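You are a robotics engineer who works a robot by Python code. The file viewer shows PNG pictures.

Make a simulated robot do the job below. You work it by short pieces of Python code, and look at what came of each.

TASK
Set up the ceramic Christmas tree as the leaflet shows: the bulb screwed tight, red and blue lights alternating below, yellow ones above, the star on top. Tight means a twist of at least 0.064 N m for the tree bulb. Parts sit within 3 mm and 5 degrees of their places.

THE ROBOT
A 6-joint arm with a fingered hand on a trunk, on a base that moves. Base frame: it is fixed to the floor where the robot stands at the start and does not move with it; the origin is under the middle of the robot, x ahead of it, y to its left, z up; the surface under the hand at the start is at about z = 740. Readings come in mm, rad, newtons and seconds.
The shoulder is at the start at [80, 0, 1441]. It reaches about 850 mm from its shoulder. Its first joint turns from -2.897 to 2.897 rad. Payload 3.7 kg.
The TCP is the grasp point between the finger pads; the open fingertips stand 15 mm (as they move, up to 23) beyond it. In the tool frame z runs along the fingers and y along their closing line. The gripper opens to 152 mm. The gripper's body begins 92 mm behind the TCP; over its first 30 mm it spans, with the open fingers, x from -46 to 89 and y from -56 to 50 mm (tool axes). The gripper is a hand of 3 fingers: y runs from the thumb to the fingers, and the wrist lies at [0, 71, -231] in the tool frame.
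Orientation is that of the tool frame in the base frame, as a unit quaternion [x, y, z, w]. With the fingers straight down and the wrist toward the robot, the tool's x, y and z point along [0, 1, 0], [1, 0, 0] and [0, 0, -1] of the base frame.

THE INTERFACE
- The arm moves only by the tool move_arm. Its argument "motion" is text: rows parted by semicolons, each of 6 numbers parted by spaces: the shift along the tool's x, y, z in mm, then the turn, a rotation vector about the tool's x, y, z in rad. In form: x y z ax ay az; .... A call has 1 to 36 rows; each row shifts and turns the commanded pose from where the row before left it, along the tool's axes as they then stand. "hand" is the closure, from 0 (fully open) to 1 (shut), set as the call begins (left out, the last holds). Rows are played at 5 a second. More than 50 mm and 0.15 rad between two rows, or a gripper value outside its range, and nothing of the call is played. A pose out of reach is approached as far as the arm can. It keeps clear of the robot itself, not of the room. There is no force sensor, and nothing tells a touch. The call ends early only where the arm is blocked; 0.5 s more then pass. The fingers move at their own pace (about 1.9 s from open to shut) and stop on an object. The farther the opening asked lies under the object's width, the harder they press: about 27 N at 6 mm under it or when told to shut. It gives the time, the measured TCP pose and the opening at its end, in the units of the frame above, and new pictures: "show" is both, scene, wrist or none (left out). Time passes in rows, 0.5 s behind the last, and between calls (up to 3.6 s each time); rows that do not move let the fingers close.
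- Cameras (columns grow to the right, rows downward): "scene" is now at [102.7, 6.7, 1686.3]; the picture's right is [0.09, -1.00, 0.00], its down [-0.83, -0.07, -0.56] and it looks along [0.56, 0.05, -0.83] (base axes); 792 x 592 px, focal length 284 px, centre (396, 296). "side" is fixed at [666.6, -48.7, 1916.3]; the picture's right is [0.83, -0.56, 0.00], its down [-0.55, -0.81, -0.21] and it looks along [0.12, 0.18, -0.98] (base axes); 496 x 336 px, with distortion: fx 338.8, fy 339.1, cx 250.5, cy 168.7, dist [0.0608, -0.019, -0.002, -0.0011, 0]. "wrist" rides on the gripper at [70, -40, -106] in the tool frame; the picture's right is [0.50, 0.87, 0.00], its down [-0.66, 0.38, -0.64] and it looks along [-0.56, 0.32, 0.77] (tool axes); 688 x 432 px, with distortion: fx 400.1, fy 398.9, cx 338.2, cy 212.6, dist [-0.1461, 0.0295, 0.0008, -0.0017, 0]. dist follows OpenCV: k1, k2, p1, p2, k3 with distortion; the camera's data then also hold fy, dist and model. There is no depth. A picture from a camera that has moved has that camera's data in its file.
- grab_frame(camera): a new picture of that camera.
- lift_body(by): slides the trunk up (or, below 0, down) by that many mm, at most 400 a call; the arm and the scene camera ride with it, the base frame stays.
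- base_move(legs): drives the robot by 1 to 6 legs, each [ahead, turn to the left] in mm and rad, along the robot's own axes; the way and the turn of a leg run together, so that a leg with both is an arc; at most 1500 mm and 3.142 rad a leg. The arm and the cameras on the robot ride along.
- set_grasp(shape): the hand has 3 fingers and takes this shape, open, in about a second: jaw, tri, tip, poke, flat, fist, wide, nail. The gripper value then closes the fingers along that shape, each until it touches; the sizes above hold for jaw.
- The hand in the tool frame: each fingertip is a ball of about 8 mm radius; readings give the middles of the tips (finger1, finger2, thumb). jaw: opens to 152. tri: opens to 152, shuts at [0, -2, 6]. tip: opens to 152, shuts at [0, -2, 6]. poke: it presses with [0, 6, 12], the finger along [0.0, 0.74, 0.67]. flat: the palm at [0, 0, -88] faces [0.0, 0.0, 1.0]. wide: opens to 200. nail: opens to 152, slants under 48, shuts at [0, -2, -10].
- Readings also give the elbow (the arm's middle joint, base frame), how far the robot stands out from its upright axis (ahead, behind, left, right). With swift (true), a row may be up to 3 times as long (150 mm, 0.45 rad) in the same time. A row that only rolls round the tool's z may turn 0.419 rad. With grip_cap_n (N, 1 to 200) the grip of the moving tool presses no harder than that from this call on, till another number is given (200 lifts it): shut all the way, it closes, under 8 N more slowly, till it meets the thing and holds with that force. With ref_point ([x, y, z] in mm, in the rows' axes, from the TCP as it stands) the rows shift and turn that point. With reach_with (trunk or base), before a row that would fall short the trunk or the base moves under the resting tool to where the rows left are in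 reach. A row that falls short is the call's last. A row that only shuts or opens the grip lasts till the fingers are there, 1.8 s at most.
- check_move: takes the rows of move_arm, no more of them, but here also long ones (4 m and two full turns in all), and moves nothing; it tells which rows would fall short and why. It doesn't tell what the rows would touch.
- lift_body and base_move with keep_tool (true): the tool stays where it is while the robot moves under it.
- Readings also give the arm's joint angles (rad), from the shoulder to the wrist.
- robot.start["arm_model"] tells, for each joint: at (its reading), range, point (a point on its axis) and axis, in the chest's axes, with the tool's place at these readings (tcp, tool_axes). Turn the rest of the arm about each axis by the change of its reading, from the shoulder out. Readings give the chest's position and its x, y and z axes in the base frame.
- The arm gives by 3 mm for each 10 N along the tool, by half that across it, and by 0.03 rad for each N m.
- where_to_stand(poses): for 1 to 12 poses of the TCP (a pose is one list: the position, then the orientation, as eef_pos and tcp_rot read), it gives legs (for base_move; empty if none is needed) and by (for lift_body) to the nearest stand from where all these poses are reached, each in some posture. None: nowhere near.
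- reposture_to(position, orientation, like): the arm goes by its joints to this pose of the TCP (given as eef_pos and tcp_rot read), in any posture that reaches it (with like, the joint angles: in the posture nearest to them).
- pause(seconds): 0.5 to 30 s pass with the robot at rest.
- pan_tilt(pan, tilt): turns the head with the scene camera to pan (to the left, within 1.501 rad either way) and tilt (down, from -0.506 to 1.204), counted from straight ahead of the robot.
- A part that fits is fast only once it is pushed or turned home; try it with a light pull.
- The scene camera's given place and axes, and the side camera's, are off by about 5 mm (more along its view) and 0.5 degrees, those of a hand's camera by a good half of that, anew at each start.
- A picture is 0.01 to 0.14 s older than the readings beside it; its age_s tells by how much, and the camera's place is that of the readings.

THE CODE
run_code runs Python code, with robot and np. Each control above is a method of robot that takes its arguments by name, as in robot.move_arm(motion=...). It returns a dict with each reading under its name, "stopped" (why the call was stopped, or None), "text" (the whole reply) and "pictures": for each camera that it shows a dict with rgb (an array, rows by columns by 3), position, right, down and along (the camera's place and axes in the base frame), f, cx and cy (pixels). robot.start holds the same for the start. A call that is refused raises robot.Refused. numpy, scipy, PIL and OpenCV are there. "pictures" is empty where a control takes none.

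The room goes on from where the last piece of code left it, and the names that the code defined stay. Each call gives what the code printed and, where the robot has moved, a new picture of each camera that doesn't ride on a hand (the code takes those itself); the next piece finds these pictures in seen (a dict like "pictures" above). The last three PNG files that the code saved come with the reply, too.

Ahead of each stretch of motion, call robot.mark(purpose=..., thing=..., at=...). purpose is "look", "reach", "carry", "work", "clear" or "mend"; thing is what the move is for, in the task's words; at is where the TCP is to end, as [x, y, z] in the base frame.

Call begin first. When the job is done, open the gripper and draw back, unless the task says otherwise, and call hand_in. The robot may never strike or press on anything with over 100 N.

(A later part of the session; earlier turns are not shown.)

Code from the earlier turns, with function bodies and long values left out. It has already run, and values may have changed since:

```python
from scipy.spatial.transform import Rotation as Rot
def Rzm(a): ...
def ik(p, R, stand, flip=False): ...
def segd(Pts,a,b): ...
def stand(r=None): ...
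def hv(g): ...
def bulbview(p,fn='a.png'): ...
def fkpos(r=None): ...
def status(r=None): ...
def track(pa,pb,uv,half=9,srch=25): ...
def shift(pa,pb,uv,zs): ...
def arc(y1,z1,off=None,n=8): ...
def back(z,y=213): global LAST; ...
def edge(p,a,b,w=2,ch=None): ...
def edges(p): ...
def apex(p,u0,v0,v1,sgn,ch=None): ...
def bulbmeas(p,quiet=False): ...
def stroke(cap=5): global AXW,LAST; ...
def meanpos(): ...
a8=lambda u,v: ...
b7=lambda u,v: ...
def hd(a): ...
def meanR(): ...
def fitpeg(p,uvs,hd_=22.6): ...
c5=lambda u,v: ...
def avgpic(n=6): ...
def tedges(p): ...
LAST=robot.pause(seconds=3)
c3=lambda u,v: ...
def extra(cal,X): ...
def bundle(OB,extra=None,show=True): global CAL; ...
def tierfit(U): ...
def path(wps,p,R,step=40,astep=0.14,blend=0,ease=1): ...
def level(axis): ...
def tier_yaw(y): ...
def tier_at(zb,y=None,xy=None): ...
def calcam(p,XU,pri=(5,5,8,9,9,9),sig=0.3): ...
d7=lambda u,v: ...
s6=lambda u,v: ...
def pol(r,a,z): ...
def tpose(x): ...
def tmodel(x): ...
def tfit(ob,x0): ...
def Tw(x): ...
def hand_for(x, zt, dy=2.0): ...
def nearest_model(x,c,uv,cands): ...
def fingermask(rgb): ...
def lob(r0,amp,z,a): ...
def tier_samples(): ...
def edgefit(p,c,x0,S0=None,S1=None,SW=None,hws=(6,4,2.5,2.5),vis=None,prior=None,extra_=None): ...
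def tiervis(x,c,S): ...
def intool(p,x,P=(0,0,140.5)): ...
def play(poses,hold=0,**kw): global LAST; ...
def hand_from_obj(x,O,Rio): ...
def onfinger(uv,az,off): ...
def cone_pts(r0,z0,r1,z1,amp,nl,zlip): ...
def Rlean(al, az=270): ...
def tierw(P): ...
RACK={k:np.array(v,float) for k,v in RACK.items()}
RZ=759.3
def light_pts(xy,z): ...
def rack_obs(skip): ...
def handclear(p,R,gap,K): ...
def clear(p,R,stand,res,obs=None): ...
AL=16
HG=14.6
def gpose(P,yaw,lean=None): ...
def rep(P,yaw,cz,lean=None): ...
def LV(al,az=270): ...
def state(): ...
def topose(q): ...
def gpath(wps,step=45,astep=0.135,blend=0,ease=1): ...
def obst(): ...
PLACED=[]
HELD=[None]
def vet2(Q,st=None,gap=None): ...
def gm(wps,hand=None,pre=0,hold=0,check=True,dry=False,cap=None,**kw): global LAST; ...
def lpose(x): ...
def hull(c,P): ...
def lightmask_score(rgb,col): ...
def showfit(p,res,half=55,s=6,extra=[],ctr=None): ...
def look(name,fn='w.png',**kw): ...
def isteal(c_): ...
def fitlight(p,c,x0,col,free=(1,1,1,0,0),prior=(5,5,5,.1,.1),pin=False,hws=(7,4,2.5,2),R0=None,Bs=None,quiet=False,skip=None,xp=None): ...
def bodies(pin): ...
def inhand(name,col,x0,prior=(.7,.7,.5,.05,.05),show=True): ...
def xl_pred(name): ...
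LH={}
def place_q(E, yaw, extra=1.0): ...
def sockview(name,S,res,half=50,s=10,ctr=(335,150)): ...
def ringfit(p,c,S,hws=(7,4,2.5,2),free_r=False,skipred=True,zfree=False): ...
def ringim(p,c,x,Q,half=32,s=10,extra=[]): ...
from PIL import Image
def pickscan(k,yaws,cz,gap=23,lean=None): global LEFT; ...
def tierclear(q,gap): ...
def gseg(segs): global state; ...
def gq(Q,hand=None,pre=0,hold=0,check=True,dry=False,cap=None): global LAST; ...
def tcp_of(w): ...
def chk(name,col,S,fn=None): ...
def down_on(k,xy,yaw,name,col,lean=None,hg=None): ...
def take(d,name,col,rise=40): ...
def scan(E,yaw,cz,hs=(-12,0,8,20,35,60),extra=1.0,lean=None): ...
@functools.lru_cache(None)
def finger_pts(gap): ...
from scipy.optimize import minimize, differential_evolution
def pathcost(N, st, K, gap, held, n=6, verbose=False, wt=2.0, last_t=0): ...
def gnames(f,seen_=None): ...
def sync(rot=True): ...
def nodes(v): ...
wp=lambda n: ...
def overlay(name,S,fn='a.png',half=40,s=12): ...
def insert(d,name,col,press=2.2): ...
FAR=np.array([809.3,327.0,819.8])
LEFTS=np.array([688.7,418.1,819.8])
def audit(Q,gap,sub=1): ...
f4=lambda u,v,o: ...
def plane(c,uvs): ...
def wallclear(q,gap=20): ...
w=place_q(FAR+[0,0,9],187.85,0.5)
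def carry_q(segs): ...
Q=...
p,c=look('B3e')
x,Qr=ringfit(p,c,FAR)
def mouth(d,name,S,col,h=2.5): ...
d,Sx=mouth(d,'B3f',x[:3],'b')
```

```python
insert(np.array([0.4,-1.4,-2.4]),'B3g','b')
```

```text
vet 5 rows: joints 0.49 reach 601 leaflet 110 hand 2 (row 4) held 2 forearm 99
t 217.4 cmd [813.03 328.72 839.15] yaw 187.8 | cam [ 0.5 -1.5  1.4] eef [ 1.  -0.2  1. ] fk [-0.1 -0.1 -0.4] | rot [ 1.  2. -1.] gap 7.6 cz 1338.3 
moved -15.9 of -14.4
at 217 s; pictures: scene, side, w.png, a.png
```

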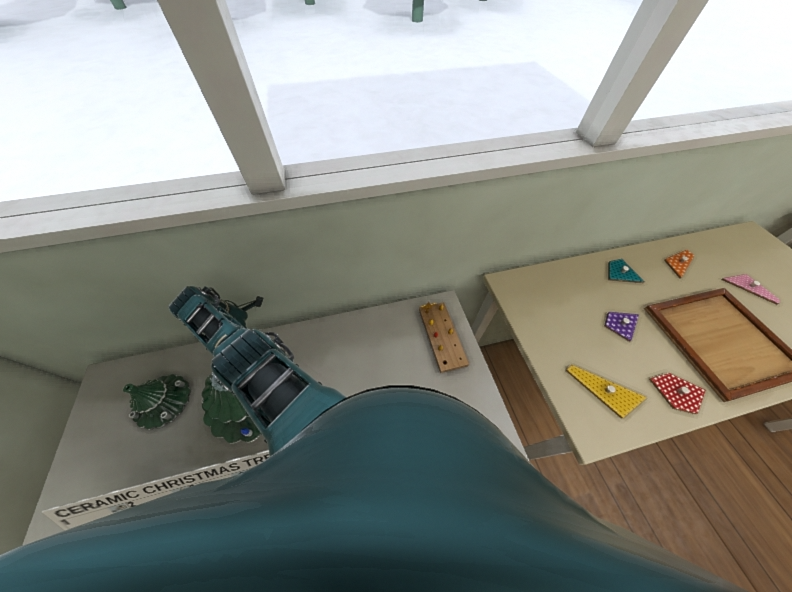

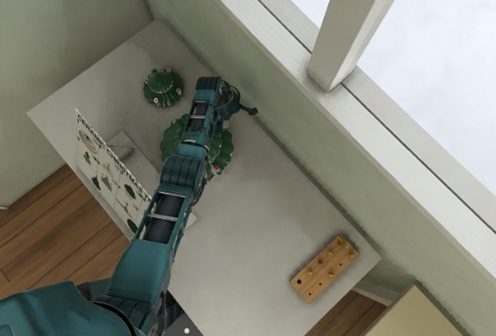

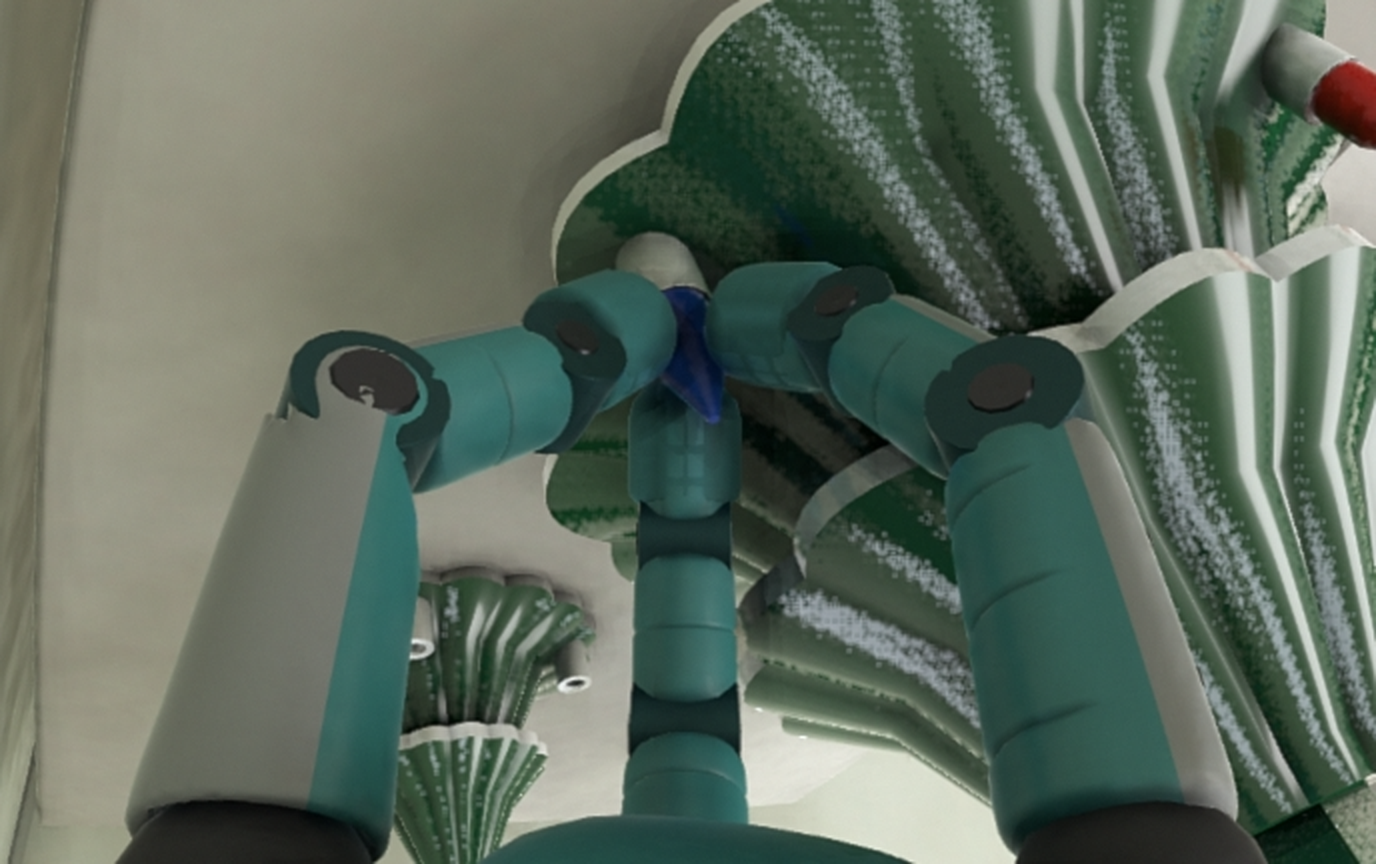

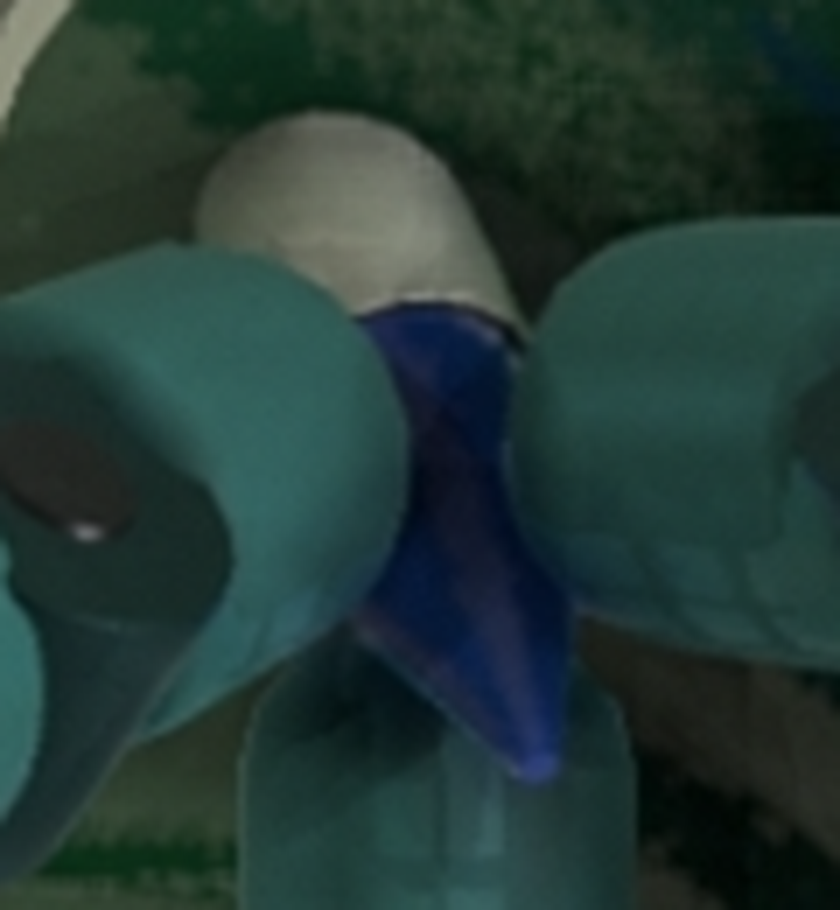

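```python
HELD[0]=None;PLACED.append(light_pts([809.2,327.6],819.8))
pickscan('r2',range(30,160,8),1338)
```

```text
r2 30 hand 3.5 m0.16 d544 c180 j7 -1.0 | up m-0.00 d520 c180 j7 -1.1
r2 38 hand 8.0 m0.20 d544 c180 j7 -1.1 | up m0.05 d519 c179 j7 -1.2
r2 46 hand 11.9 m0.26 d544 c179 j7 -1.3 | up m0.10 d519 c179 j7 -1.3
r2 54 hand 9.4 m0.31 d544 c179 j7 -1.4 | up m0.15 d519 c179 j7 -1.5
r2 62 hand 6.5 m0.37 d543 c179 j7 -1.5 | up m0.21 d518 c179 j7 -1.6
r2 70 hand 4.4 m0.42 d543 c179 j7 -1.6 | up m0.27 d518 c178 j7 -1.7
r2 78 hand 3.5 m0.48 d543 c178 j7 -1.8 | up m0.32 d518 c178 j7 -1.8
r2 86 hand -2.0 m0.53 d542 c178 j7 -1.9 | up m0.37 d517 c178 j7 -2.0
r2 94 hand -7.2 m0.58 d542 c178 j7 -2.0 | up m0.42 d517 c178 j7 -2.1
r2 102 hand -5.8 m0.63 d542 c178 j7 -2.2 | up m0.47 d517 c178 j7 -2.2
r2 110 hand -0.1 m0.68 d542 c178 j7 -2.3 | up m0.51 d517 c178 j7 -2.4
r2 118 hand 3.6 m0.56 d541 c178 j7 -2.4 | up m0.52 d516 c178 j7 -2.5
r2 126 hand 4.5 m0.42 d541 c178 j7 -2.6 | up m0.38 d516 c178 j7 -2.6
r2 134 hand 6.8 m0.27 d541 c177 j7 -2.7 | up m0.24 d516 c178 j7 -2.8
r2 142 hand 9.8 m0.12 d541 c178 j7 -2.9 | up m0.11 d516 c178 j7 -2.9
r2 150 hand 11.6 m-0.02 d541 c178 j7 -3.0 | up m-0.03 d516 c178 j7 -3.0
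r2 158 hand 7.1 m-0.10 d541 c178 j7 3.1 | up m-0.11 d516 c178 j7 3.1
at 217 s; pictures: none, as the robot has not moved
```

```python
def leave(onward,name,col,nxt,dry=False,gap=21):
    sync(False);q=state();out=-Rzm(np.radians(q[3]))[:,0]
    Q=gseg([([(q[:3]+out*1.2+[0,0,9],q[3],q[4:])],dict(step=10)),([(q[:3]+out*4+[0,0,28],q[3],q[4:])],dict(step=20))]+onward)
    Q=np.vstack([Q[:-1],(Q[-2]+2*Q[-1])/3,Q[-1]])
    ok=gq(Q,hand=hv(gap),dry=True)
    if dry or not ok: audit(Q,gap);print('wall',min(wallclear(x) for x in Q));return Q
    robot.mark(purpose='clear',thing={'r':'red','b':'blue','y':'yellow'}[col]+' light',at=tcp_of(Q[1]))
    gq(Q[:2],hand=hv(gap),pre=1);look(name,fn='b.png')
    robot.mark(purpose='reach',thing=nxt,at=tcp_of(Q[-1]));gq(Q[2:],hand=hv(26))
onw=[([([830,270,878],183,LV(16)),([845,120,872],150,LV(15)),([838,-110,845],82,LV(16)),([*RACK['r2'],RZ+HG+45],48,LV(AL))],dict(blend=50,step=45,ease=0))]
Qx=leave(onw,'B3h','b','red light')
if Qx is None:
    p,c=look('R2a');res=fitlight(p,c,[*RACK['r2'],RZ,0,0],'r',free=(1,1,0,0,0));showfit(p,res).save('a.png')
```

```text
vet 22 rows: joints 0.11 reach 598 leaflet 56 hand 4 (row 0) held 99 forearm 99
vet 2 rows: joints 0.54 reach 598 leaflet 114 hand 4 (row 0) held 99 forearm 99
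t 219.3 cmd [817.45 328.65 867.8 ] yaw 187.8 | cam [-0.5 -0.8 -3.3] eef [ 0.5  0.2 -4. ] fk [ 0.1  1.  -4.3] | rot [ 1.  2. -1.] gap 20.4 cz 1338.2 
vet 20 rows: joints 0.11 reach 567 leaflet 56 hand 16 (row 0) held 99 forearm 99
t 223.6 cmd [ 825.29 -231.23  824.67] yaw 48.0 | cam [-0.1  1.5  0.9] eef [-0.3  0.9 -0.7] fk [-0.2  1.7 -1.5] | rot [ 0.  1. -0.] gap 24.4 cz 1338.2 
light [ 827.31 -230.42  759.3 ] tilt [0. 0.] n 112 mean res 0.27 med 0.30
at 224 s; pictures: scene, side, b.png, w.png, a.png
```

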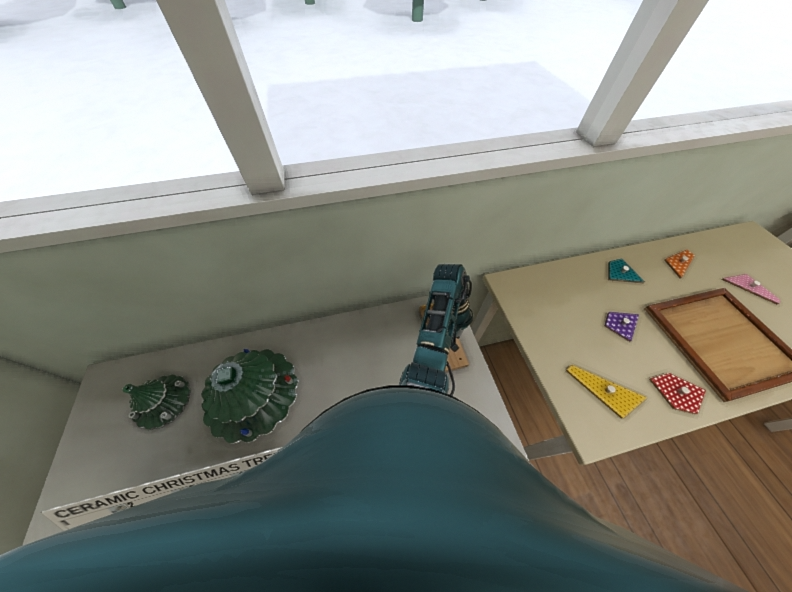

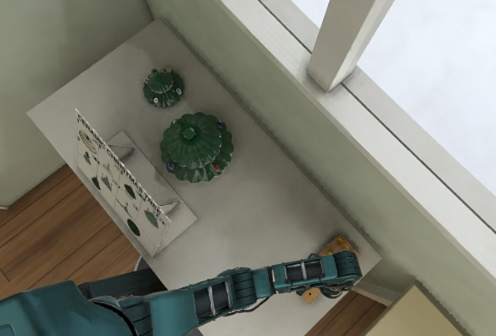

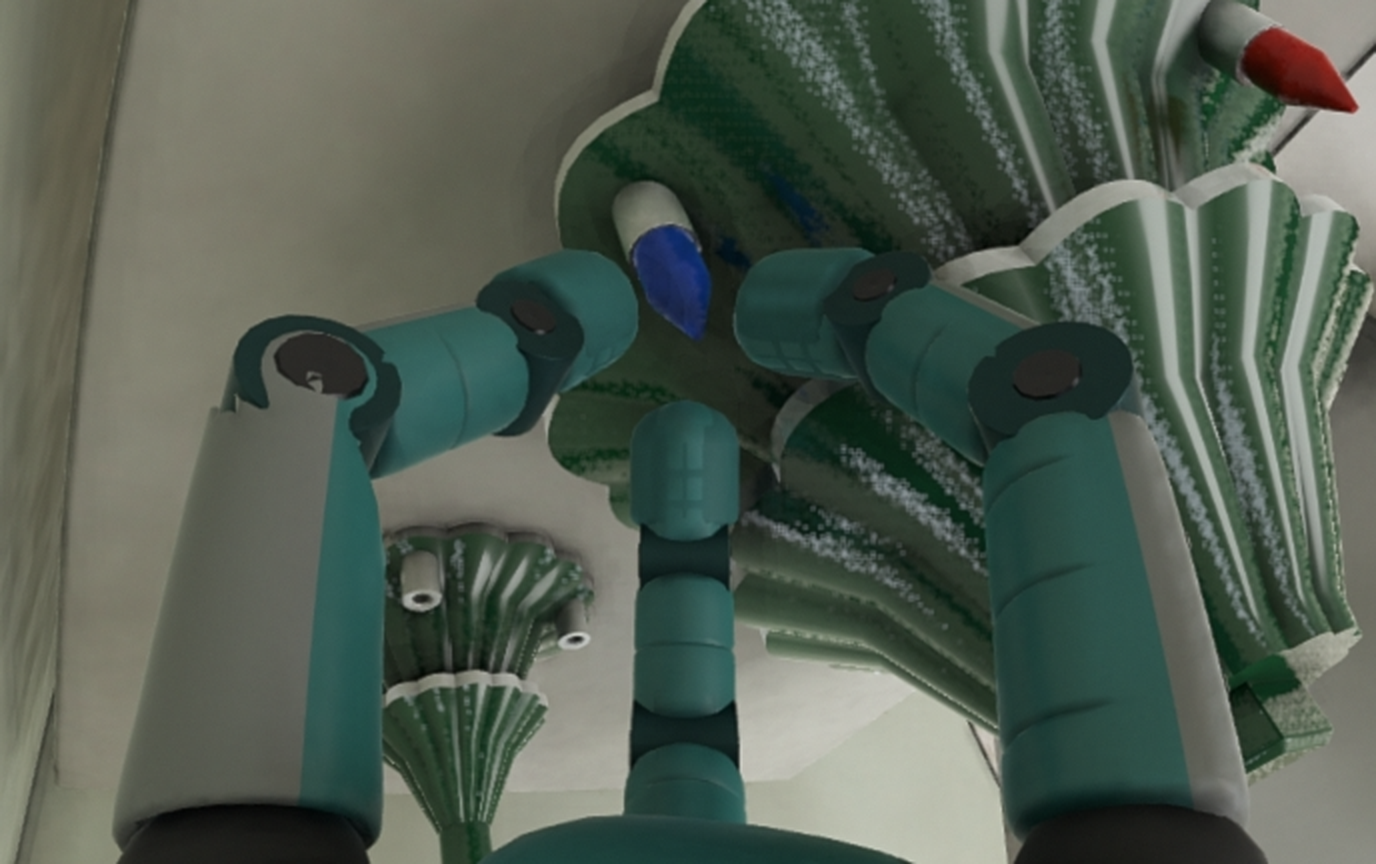

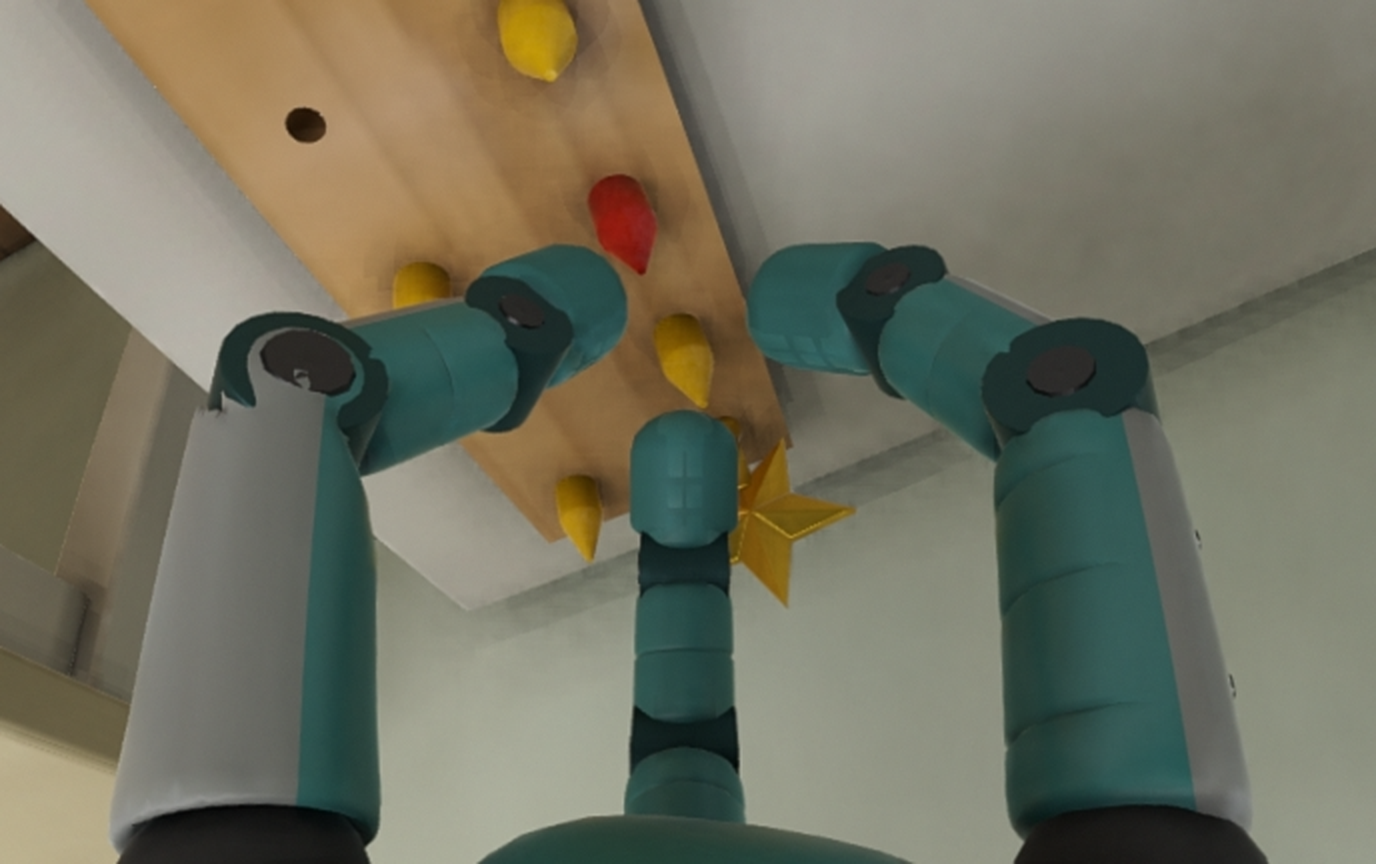

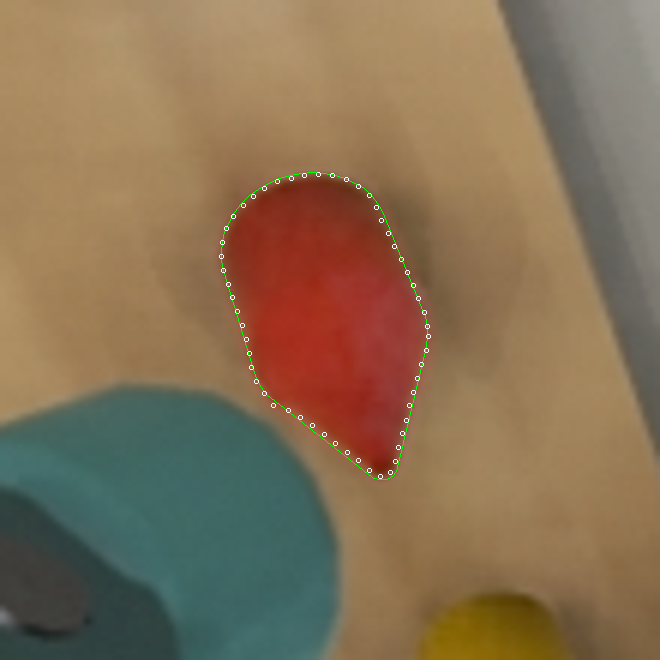

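```python
d=down_on('r2',res[0][:2],48,'R2b','r')
os_=Image.open('a.png').copy();os_.save('b.png')
assert np.linalg.norm(d)<4.5
LH['O']=np.array([-0.3,-2.6,20.3]);LH['A']=np.array([0,0.245,-0.9695])
r=take(d,'R2c','r',rise=36)
```

```text
vet 5 rows: joints 0.13 reach 544 leaflet 178 hand 11 (row 4) held 99 forearm 99
t 224.9 cmd [ 826.21 -231.65  779.67] yaw 48.0 | cam [-1.7 -0.9  2.3] eef [-2.5 -1.9  0.4] fk [-1.8 -0.7  0.5] | rot [0. 3. 2.] gap 23.3 cz 1338.3 
light [ 827.71 -230.93  759.3 ] tilt [0. 0.] n 141 mean res 0.47 med 0.43
G now [ 825.3  -231.62  774.97] off [ 2.42  0.7  -1.07]
vet 1 rows: joints 0.27 reach 545 leaflet 181 hand 11 (row 0) held 99 forearm 99
t 226.3 cmd [ 826.62 -232.16  779.67] yaw 48.0 | cam [-1.  -1.3  0.1] eef [-1.2  0.3 -2. ] fk [-0.1 -0.2 -2. ] | rot [-2.  1.  1.] gap 11.0 cz 1338.2 
vet 4 rows: joints 0.15 reach 541 leaflet 180 hand 17 (row 0) held 99 forearm 99
t 227.5 cmd [ 825.84 -232.59  814.39] yaw 48.0 | cam [0.2 0.1 1.8] eef [-0.4 -1.1  0.9] fk [ 0.5 -0.3 -0.2] | rot [-1.  1.  1.] gap 11.6 cz 1338.2 
light [ 829.54 -230.64  794.97] tilt [-0.13  1.39] n 91 mean res 0.03 med 0.18
in tool: base [-1.11 -1.54 20.63] axis [-0.02  0.29 -0.96] pin end [-0.91 -5.03 32.1 ] lean 17.0
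at 228 s; pictures: scene, side, b.png, w.png, a.png
```

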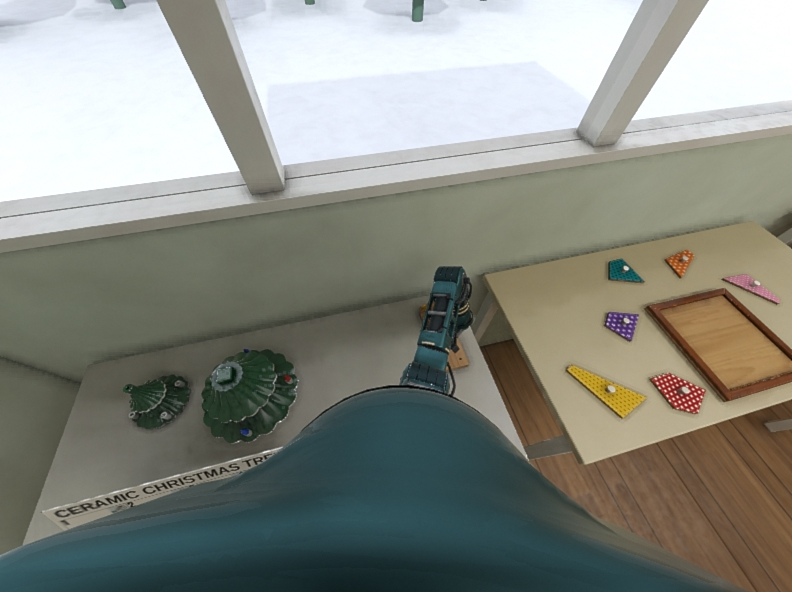

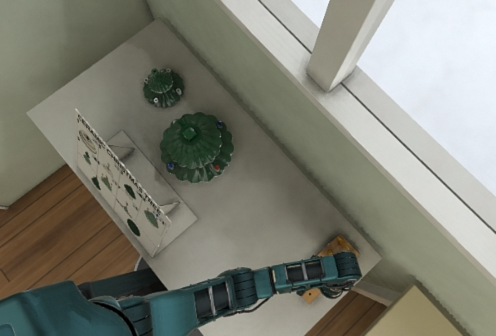

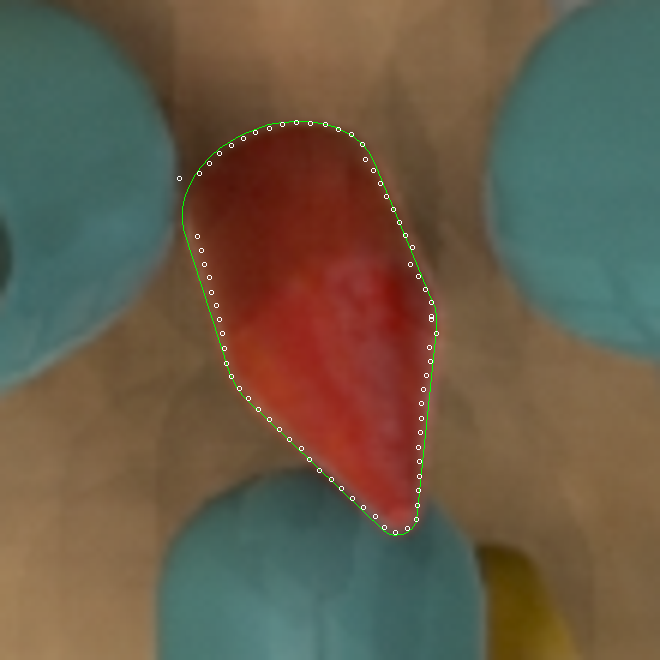

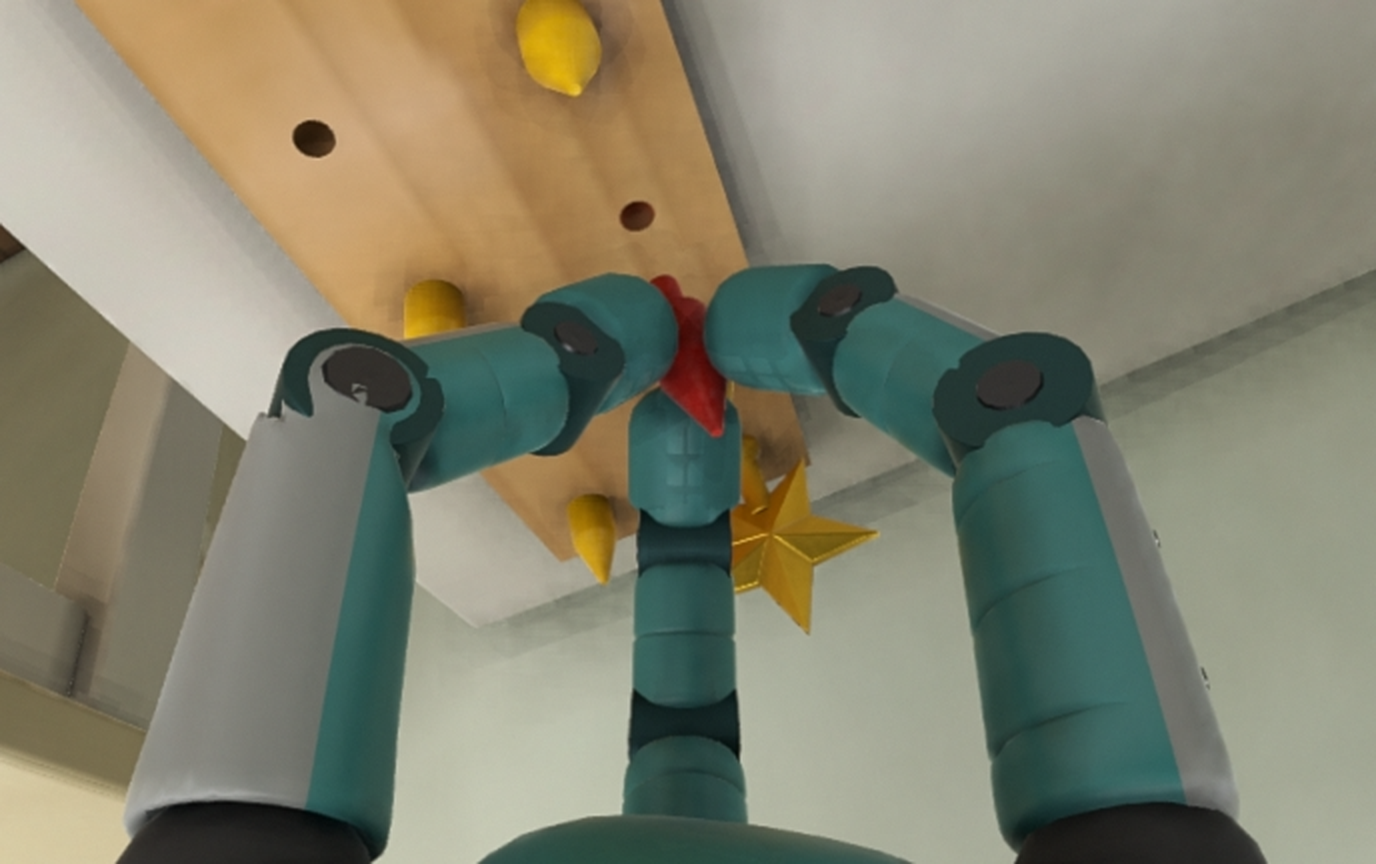

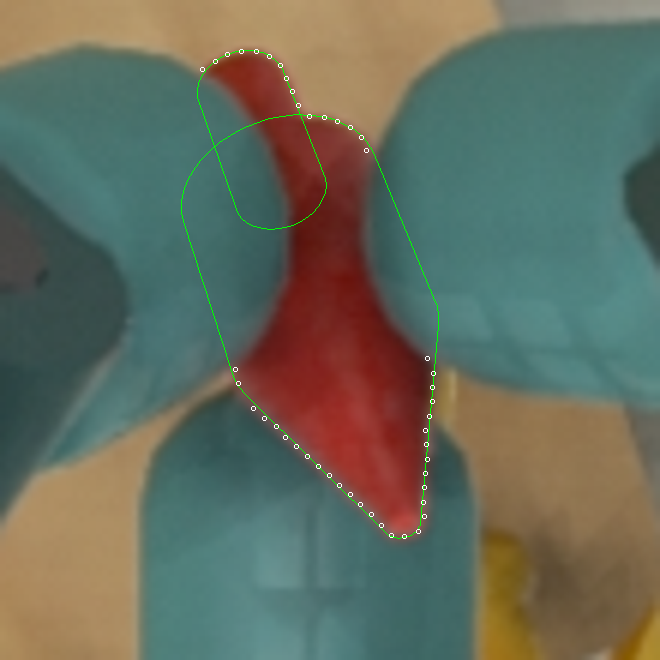

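```python
print(LAST['fingertips'])
UC=np.array([725.4,587.1])
UPP=np.array([[UC[0]+r_*np.cos(a_),UC[1]+r_*np.sin(a_),740+h_] for r_,h_ in [(np.interp(h,[0,5,28,49,50,54,101,128],[74,74,70,32,44,44,11,11]),h) for h in np.arange(0,129,4.)] for a_ in np.linspace(0,6.283,60,endpoint=False)])
PLACED.append(UPP)
sync();qs=state();P_,y_,rv_=place_q(LEFTS+[0,0,9],-82.15,0);qf=np.r_[P_,y_,rv_];print(qs,qf)
qa=qf+[-1,7,20,0,0,0,0]
def nodes(v): return np.array([qs]+[np.r_[v[6*k:6*k+4],v[6*k+4]/100,v[6*k+5]/100,0] for k in range(3)]+[qa])
v0=np.r_[825,-60,850,20,-35,0, 760,200,950,-30,-15,-20, 705,380,965,-72,-20,-10]
Kall=obst();st=stand()
def pc2(N,n=5,verbose=False,gap=10,held=True):
    out=[]
    for a,b in zip(N[:-1],N[1:]):
        for t in np.arange(n)/n:
            q_=a*(1-t)+b*t;p_,R_=topose(q_);r_1=ik(p_,R_,st)
            if r_1 is None: return -100
            ds=min(np.linalg.norm(q_[:3]-N[-1][:3]),np.linalg.norm(q_[:3]-N[0][:3]));k_=max(0,18-ds*.3)
            row=(clear(p_,R_,st,r_1),handclear(p_,R_,gap,Kall)+k_,(Kall.query(HELD[0]@R_.T+p_)[0].min()-3+k_) if held else 99,r_1[3]*250,(608-r_1[4])*2,segd(Kall.data[::7],r_1[1],r_1[2])-50,wallclear(q_)+10)
            out.append(row)
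            if verbose: print(q_[:4].round(0),'lean %.0f'%np.degrees(np.linalg.norm(q_[4:])),np.round(row))
    M=np.array(out);L=np.linalg.norm(np.diff(N[:,:3],axis=0),axis=1).sum()+120*np.linalg.norm(np.diff(N[:,4:],axis=0),axis=1).sum()
    return -np.log(np.exp(-np.minimum(M,32)/2).sum())*2-.02*L
s=minimize(lambda v:-pc2(nodes(v),n=4)+.0003*np.sum((v-v0)**2),v0,method='Powell',bounds=[(a_-50,a_+50) for a_ in v0],options=dict(maxfev=1500,xtol=.5,ftol=1e-3))
print(s.fun,s.x);pc2(nodes(s.x),verbose=True)
```

```text
[[10.7, 6.1, 5.8], [-11.4, 5.7, 4.4], [0.2, -11.5, 5.2]]
[ 827.03 -231.79  809.46   48.08   -0.28    0.      0.  ] [689.66 421.05 855.22 -82.15  -0.3   -0.02   0.  ]
5.192387092999134 [874.69 -88.91 800.31  15.58 -79.04  21.39 809.69 213.76 900.36 -79.69 -45.57  10.19 754.18 393.79 990.93 -76.04 -29.81  -1.33]
[ 827. -232.  809.   48.] lean 16 [180.  48.  53.  37. 167. 199. 138.]
[ 837. -203.  808.   42.] lean 22 [177.  34.  41.  26. 169. 197. 140.]
[ 846. -175.  806.   35.] lean 28 [170.  33.  50.  23. 178. 194. 134.]
[ 856. -146.  804.   29.] lean 34 [160.  34.  72.  27. 193. 190. 129.]
[ 865. -117.  802.   22.] lean 41 [148.  41.  90.  42. 210. 188. 121.]
[875. -89. 800.  16.] lean 47 [135.  55. 113.  67. 228. 183. 110.]
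[862. -28. 820.  -3.] lean 43 [106. 127. 170.  47. 322. 252. 117.]
[849.  32. 840. -23.] lean 39 [ 83. 100. 197.  31. 350. 231. 117.]
[836.  93. 860. -42.] lean 35 [ 48.  75. 144.  24. 324. 186. 113.]
[823. 153. 880. -61.] lean 31 [ 20.  45. 101.  32. 269. 159. 108.]
[810. 214. 900. -80.] lean 27 [ 27.  32.  61.  55. 208. 150.  83.]
[799. 250. 918. -79.] lean 25 [ 38.  28.  38.  52. 193. 153.  88.]
[787. 286. 937. -78.] lean 23 [ 56.  28.  28.  53. 172. 160.  93.]
[776. 322. 955. -77.] lean 21 [ 77.  29.  26.  57. 146. 171.  98.]
[765. 358. 973. -77.] lean 19 [101.  42.  38.  66. 116. 186. 103.]
[754. 394. 991. -76.] lean 17 [129.  68.  63.  80.  82. 206. 108.]
[741. 401. 968. -77.] lean 17 [117.  53.  49.  97.  77. 194. 118.]
[728. 407. 945. -78.] lean 17 [107.  41.  35. 115.  69. 183. 129.]
[715. 414. 922. -80.] lean 17 [100.  32.  26. 135.  59. 170. 139.]
[702. 421. 898. -81.] lean 17 [ 96.  31.  25. 140.  47. 156. 150.]
at 228 s; pictures: none, as the robot has not moved
```

```python
v0=np.r_[850,-40,835,45,-35,0, 820,220,880,-10,-30,0, 755,395,940,-66,-28,0]
lo=v0-np.tile([35,40,30,35,10,15],3);hi=v0+np.tile([35,40,40,35,15,15],3);lo[2]=825
s=minimize(lambda v:-pc2(nodes(v),n=4)+.0005*np.sum((v-v0)**2),v0,method='Powell',bounds=list(zip(lo,hi)),options=dict(maxfev=1500,xtol=.5,ftol=1e-3))
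print(s.fun,s.x);pc2(nodes(s.x),verbose=True)
```

```text
44.09887451186933 [884.81 -26.73 825.24  51.56 -44.67   3.15 854.81 253.96 850.19 -33.75 -39.67   0.42 751.81 389.16 921.63 -66.03 -30.02  -1.38]
[ 827. -232.  809.   48.] lean 16 [180.  48.  53.  37. 167. 199. 138.]
[ 839. -191.  813.   49.] lean 18 [167.  40.  45.  26. 180. 200. 127.]
[ 850. -150.  816.   49.] lean 20 [155.  40.  72.  18. 187. 205. 115.]
[ 862. -109.  819.   50.] lean 22 [144.  67.  98.  13. 190. 214.  99.]
[873. -68. 822.  51.] lean 24 [134. 101. 132.  11. 187. 225.  84.]
[885. -27. 825.  52.] lean 26 [125. 122. 171.  12. 179. 239.  68.]
[879.  29. 830.  34.] lean 25 [ 97. 171. 207. -17. 203. 253.  77.]
[873.  86. 835.  17.] lean 24 [ 73. 103. 161. -27. 203. 220.  87.]
[867. 142. 840.   0.] lean 24 [ 56.  54. 117. -16. 178. 183.  86.]
[861. 198. 845. -17.] lean 23 [ 54.  35.  77.  15. 132. 151.  76.]
[855. 254. 850. -34.] lean 23 [ 80.   5.  50.  66.  71. 136.  64.]
[834. 281. 864. -40.] lean 22 [ 82.   1.  36.  70.  73. 135.  77.]
[814. 308. 879. -47.] lean 21 [ 86.   2.  21.  77.  72. 138.  91.]
[793. 335. 893. -53.] lean 19 [ 92.   6.   1.  86.  69. 145. 105.]
[772. 362. 907. -60.] lean 18 [ 99.   6.   3.  97.  64. 155. 120.]
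[752. 389. 922. -66.] lean 17 [107.  19.  15. 111.  58. 168. 126.]
[739. 397. 912. -69.] lean 17 [103.  14.  11. 124.  55. 162. 132.]
[727. 405. 903. -72.] lean 17 [ 99.  13.   8. 138.  50. 156. 139.]
[714. 412. 894. -76.] lean 17 [ 97.  19.  14. 152.  45. 150. 146.]
[701. 420. 885. -79.] lean 17 [ 95.  24.  25. 152.  39. 146. 153.]
at 228 s; pictures: none, as the robot has not moved
```

```python
st=(*stand()[:3],1363);qs=state()+[0,0,25,0,0,0,0]
print(scan(LEFTS,-82.15,1363,hs=(-16,-12,0,9),extra=0), rep(qf[:3]-[0,0,24],-82.15,1363,Rot.from_rotvec(qf[4:]).as_matrix()))
v0=np.r_[870,-60,825,25,-55,10, 820,214,890,-65,-42,10, 754,394,960,-76,-30,0]
lo=v0-np.tile([35,40,30,35,10,15],3);hi=v0+np.tile([35,40,40,35,25,15],3);lo[2]=822
s=minimize(lambda v:-pc2(nodes(v),n=4)+.0005*np.sum((v-v0)**2),v0,method='Powell',bounds=list(zip(lo,hi)),options=dict(maxfev=1500,xtol=.5,ftol=1e-3))
print(s.fun,s.x);pc2(nodes(s.x),verbose=True)
```

```text
x | x | x | 9: m0.38 c135 t3.2 x
-2.698047853629553 [890.21 -62.42 822.14  31.92 -64.71   8.7  839.79 216.09 881.7  -77.73 -51.68  10.64 762.42 406.77 970.16 -74.07 -27.87   5.88]
[ 827. -232.  834.   48.] lean 16 [188.  64.  62.  37. 167. 222. 138.]
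[ 840. -198.  832.   45.] lean 20 [180.  51.  48.  30. 171. 218. 133.]
[ 852. -164.  830.   42.] lean 24 [170.  39.  64.  28. 175. 215. 122.]
[ 865. -130.  827.   38.] lean 29 [160.  48.  78.  31. 180. 212. 110.]
[878. -96. 825.  35.] lean 33 [149.  66. 105.  39. 183. 210.  98.]
[890. -62. 822.  32.] lean 37 [138.  88. 136.  53. 186. 210.  85.]
[880.  -7. 834.  10.] lean 36 [103. 144. 189.  29. 250. 262.  96.]
[870.  49. 846. -12.] lean 35 [ 77. 107. 193.  25. 268. 234.  95.]
[860. 105. 858. -34.] lean 33 [ 53.  75. 148.  39. 243. 188.  89.]
[850. 160. 870. -56.] lean 32 [ 42.  49. 107.  67. 187. 157.  81.]
[840. 216. 882. -78.] lean 30 [ 66.  37.  75. 106. 117. 145.  57.]
[824. 254. 899. -77.] lean 27 [ 72.  32.  50. 101. 117. 151.  68.]
[809. 292. 917. -76.] lean 25 [ 83.  31.  31. 101. 112. 160.  78.]
[793. 330. 935. -76.] lean 22 [ 98.  29.  28. 104. 101. 172.  88.]
[778. 369. 952. -75.] lean 19 [115.  39.  39. 111.  85. 188.  99.]
[762. 407. 970. -74.] lean 16 [137.  65.  63. 124.  65. 207. 109.]
[748. 411. 951. -76.] lean 16 [130.  51.  49. 138.  57. 197. 119.]
[733. 415. 932. -77.] lean 16 [126.  39.  34. 153.  49. 185. 129.]
[718. 420. 913. -79.] lean 17 [123.  33.  27. 160.  38. 172. 139.]
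[703. 424. 894. -81.] lean 17 [124.  31.  27. 151.  26. 160. 150.]
at 228 s; pictures: none, as the robot has not moved
```

```python
st=stand();qs=state()
for ex in (0,-1.5):
    P_,y_,rv_=place_q(LEFTS+[0,0,-14.5],-82.15,ex);print(ex,rep(P_,y_,st[3],Rot.from_rotvec(rv_).as_matrix()),tierclear(np.r_[P_,y_,rv_],10))
P_,y_,rv_=place_q(LEFTS+[0,0,9],-82.15,-1);qf=np.r_[P_,y_,rv_];qa=qf+[-1,7,20,0,0,0,0]
v0=np.r_[885,-70,815,25,-70,15, 835,216,885,-78,-52,10, 758,402,965,-75,-29,3]
lo=v0-np.tile([30,40,30,25,5,15],3);hi=v0+np.tile([15,40,30,25,25,15],3);lo[2]=810
s=minimize(lambda v:-pc2(nodes(v),n=4)+.0005*np.sum((v-v0)**2),v0,method='Powell',bounds=list(zip(lo,hi)),options=dict(maxfev=1200,xtol=.5,ftol=1e-3))
print(s.fun,s.x);N=nodes(s.x)
Q=carry_q([([wp(n_) for n_ in N[1:]],dict(blend=45,step=40,ease=0)),([wp(qf)],dict(step=8,ease=0))])
audit(Q,10);gq(Q,dry=True)
```

```text
0 m0.40 d604 c109 j7 2.4 -0.4201051915941818
-1.5 m0.53 d599 c90 j7 2.4 -0.9809222111842661
-3.2971910432622216 [887.24 -70.11 810.29  34.53 -73.22   9.23 849.86 214.07 880.99 -85.31 -57.     8.61 763.19 413.82 961.58 -73.86 -28.79  -0.8 ]
[ 832. -220.  810.   47.] lean 18 j 0.14 d 523 leaf 178 tier 379.2 placed 385.0
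[ 841. -196.  810.   45.] lean 22 j 0.12 d 520 leaf 172 tier 360.4 placed 365.8
[ 854. -159.  810.   42.] lean 28 j 0.12 d 515 leaf 163 tier 332.7 placed 337.6
[ 868. -123.  810.   39.] lean 34 j 0.14 d 510 leaf 153 tier 305.8 placed 310.2
[879. -87. 811.  35.] lean 39 j 0.17 d 502 leaf 139 tier 276.9 placed 281.2
[883. -58. 815.  27.] lean 41 j 0.18 d 489 leaf 124 tier 239.7 placed 240.0
[882. -36. 819.  20.] lean 41 j 0.16 d 476 leaf 113 tier 207.0 placed 205.1
[880. -18. 823.  12.] lean 41 j 0.14 d 466 leaf 103 tier 179.8 placed 174.9
[878.  -0. 828.   5.] lean 40 j 0.13 d 459 leaf 95 tier 156.5 placed 147.8
[876.  18. 832.  -2.] lean 39 j 0.12 d 456 leaf 87 tier 134.9 placed 123.6
[873.  35. 837. -10.] lean 39 j 0.11 d 456 leaf 77 tier 111.4 placed 105.0
[871.  53. 841. -17.] lean 38 j 0.11 d 459 leaf 67 tier 91.6 placed 94.3
[869.  71. 845. -25.] lean 38 j 0.11 d 464 leaf 57 tier 78.8 placed 92.8
[866.  88. 850. -32.] lean 37 j 0.13 d 473 leaf 46 tier 73.2 placed 99.8
[864. 106. 854. -40.] lean 37 j 0.15 d 483 leaf 37 tier 70.3 placed 92.7
[862. 124. 859. -47.] lean 36 j 0.17 d 494 leaf 31 tier 72.5 placed 88.8
[859. 141. 863. -55.] lean 35 j 0.20 d 507 leaf 29 tier 61.8 placed 90.8
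[857. 159. 867. -62.] lean 35 j 0.24 d 521 leaf 33 tier 52.7 placed 97.1
[855. 177. 872. -70.] lean 34 j 0.29 d 535 leaf 43 tier 48.6 placed 85.8
[850. 200. 878. -77.] lean 33 j 0.34 d 549 leaf 58 tier 45.0 placed 68.8
[841. 233. 889. -83.] lean 31 j 0.38 d 561 leaf 76 tier 43.1 placed 55.5
[827. 266. 902. -82.] lean 29 j 0.38 d 563 leaf 85 tier 37.6 placed 51.2
[813. 300. 916. -80.] lean 26 j 0.38 d 566 leaf 94 tier 33.0 placed 53.2
[798. 333. 929. -79.] lean 23 j 0.40 d 571 leaf 106 tier 29.6 placed 68.0
[784. 366. 942. -77.] lean 20 j 0.43 d 578 leaf 122 tier 36.5 placed 92.9
[766. 399. 951. -75.] lean 18 j 0.49 d 586 leaf 137 tier 49.3 placed 117.6
[739. 418. 933. -77.] lean 16 j 0.56 d 588 leaf 127 tier 42.5 placed 124.5
[714. 423. 904. -79.] lean 16 j 0.61 d 587 leaf 105 tier 26.5 placed 107.5
[689. 428. 875. -82.] lean 16 j 0.54 d 589 leaf 89 tier 13.3 placed 95.2
[689. 425. 869. -82.] lean 16 j 0.55 d 589 leaf 87 tier 8.3 placed 94.8
[689. 423. 862. -82.] lean 16 j 0.55 d 590 leaf 85 tier 4.9 placed 94.8
[690. 421. 855. -82.] lean 16 j 0.56 d 591 leaf 83 tier 2.7 placed 95.3
vet 32 rows: joints 0.11 reach 591 leaflet 29 hand 3 (row 31) held 8 forearm 99
at 228 s; pictures: none, as the robot has not moved
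```

```python
robot.mark(purpose='carry',thing='red light',at=tcp_of(qf));gq(Q)
p,c=look('R2d')
r=inhand('R2d','r',xl_pred('R2d'),prior=(.4,.4,.3,.04,.04))
x,Qr=ringfit(p,c,LEFTS);d=overlay('R2d',x[:3])
```

```text
vet 32 rows: joints 0.11 reach 591 leaflet 29 hand 3 (row 31) held 8 forearm 99
t 234.5 cmd [689.59 422.24 861.03] yaw -82.2 | cam [ 4.5  1.7 -1.6] eef [ 3.1  2.2 -2.4] fk [ 3.   2.  -3.7] | rot [-1. -2. -7.] gap 11.7 cz 1338.2 
light [692.55 420.22 837.96] tilt [2.04 0.31] n 65 mean res 0.01 med 0.24
in tool: base [-0.78 -1.96 20.8 ] axis [-0.01  0.31 -0.95] pin end [-0.61 -5.68 32.2 ] lean 18.1
ring [689.06 418.51 819.8    8.     3.8 ] n [np.int64(28), np.int64(32), np.int64(16)] med res 0.25
pin end [692.49 420.64 825.97] to socket [-3.43 -2.13 -6.17] tilt [2.04 0.31]
at 234 s; pictures: scene, side, w.png, a.png
```

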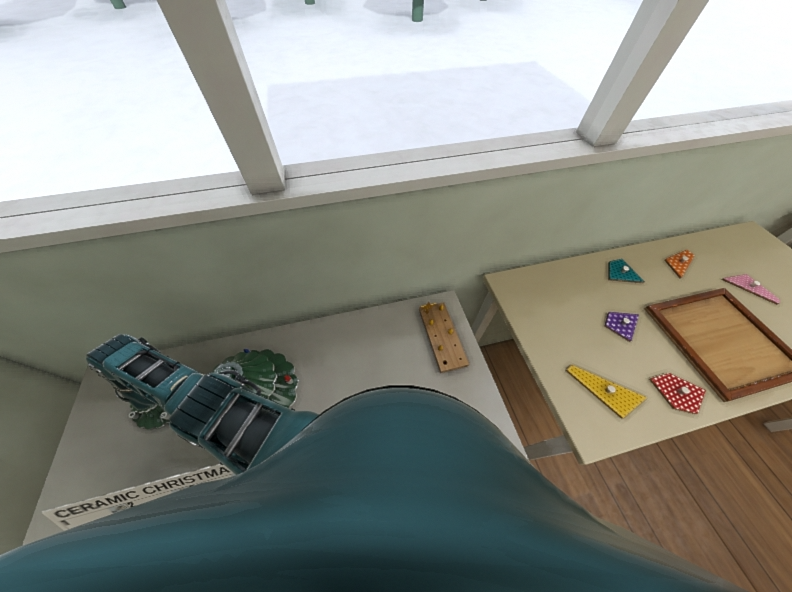

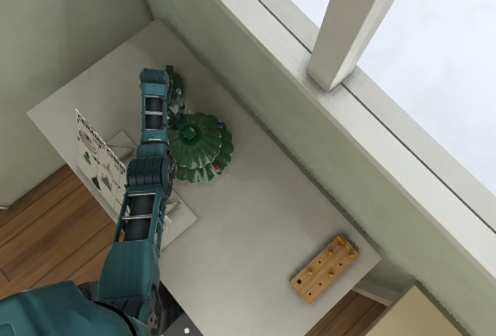

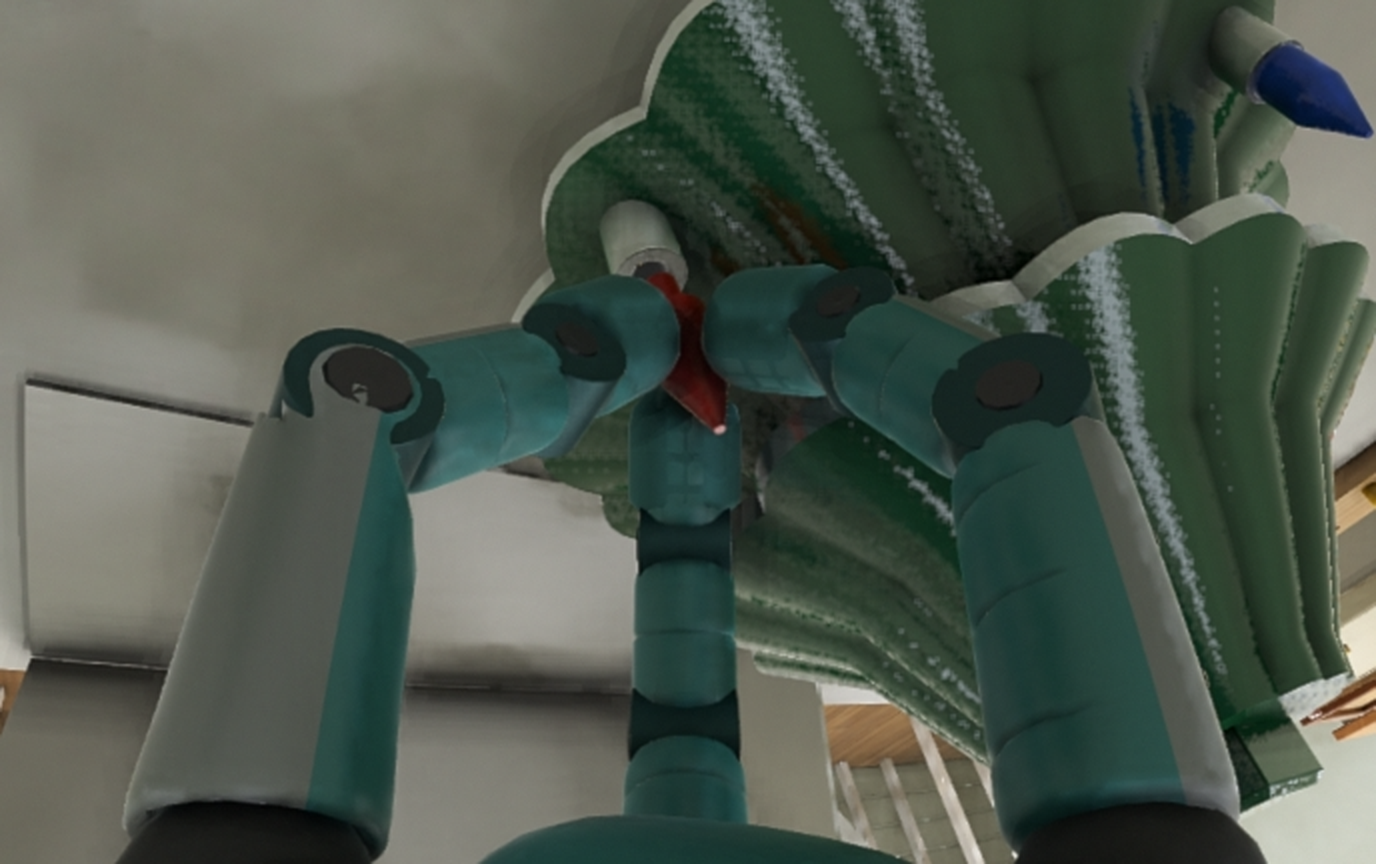

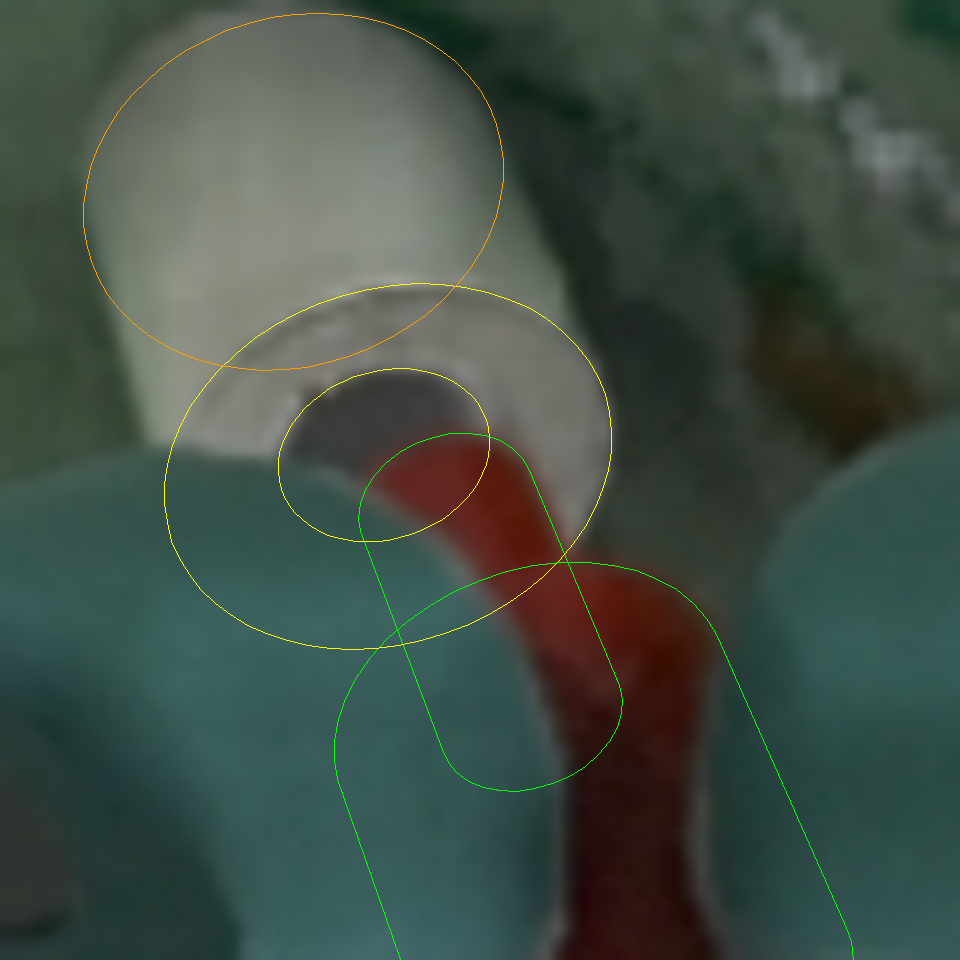

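```python
d,Sx=mouth(d,'R2e',x[:3],'r')
if np.hypot(*d[:2])<1.3: insert(d*[.7,.7,1],'R2f','r')
```

```text
vet 2 rows: joints 0.57 reach 594 leaflet 85 hand 3 (row 0) held 4 forearm 99
t 235.4 cmd [689.7  422.06 854.81] yaw -82.2 | cam [-0.2 -1.1  1.3] eef [-0.7  0.7  0.2] fk [-0.8  0.4 -0.3] | rot [-2. -2. -4.] gap 11.6 cz 1338.2 
ring [688.55 418.85 819.8    8.     3.8 ] n [np.int64(26), np.int64(41), np.int64(18)] med res 0.48
pin end [688.5  418.52 822.7 ] to socket [ 0.06  0.33 -2.9 ] tilt [1.99 0.31]
vet 5 rows: joints 0.50 reach 600 leaflet 85 hand -0 (row 4) held 1 forearm 99
t 236.9 cmd [689.17 422.32 838.1 ] yaw -82.2 | cam [ 1.  -2.1  1.6] eef [ 0.8 -1.6  1.7] fk [ 0.2 -0.8  0.4] | rot [-1. -3. -4.] gap 11.1 cz 1338.2 
moved -15.9 of -14.9
at 237 s; pictures: scene, side, b.png, w.png, a.png
```

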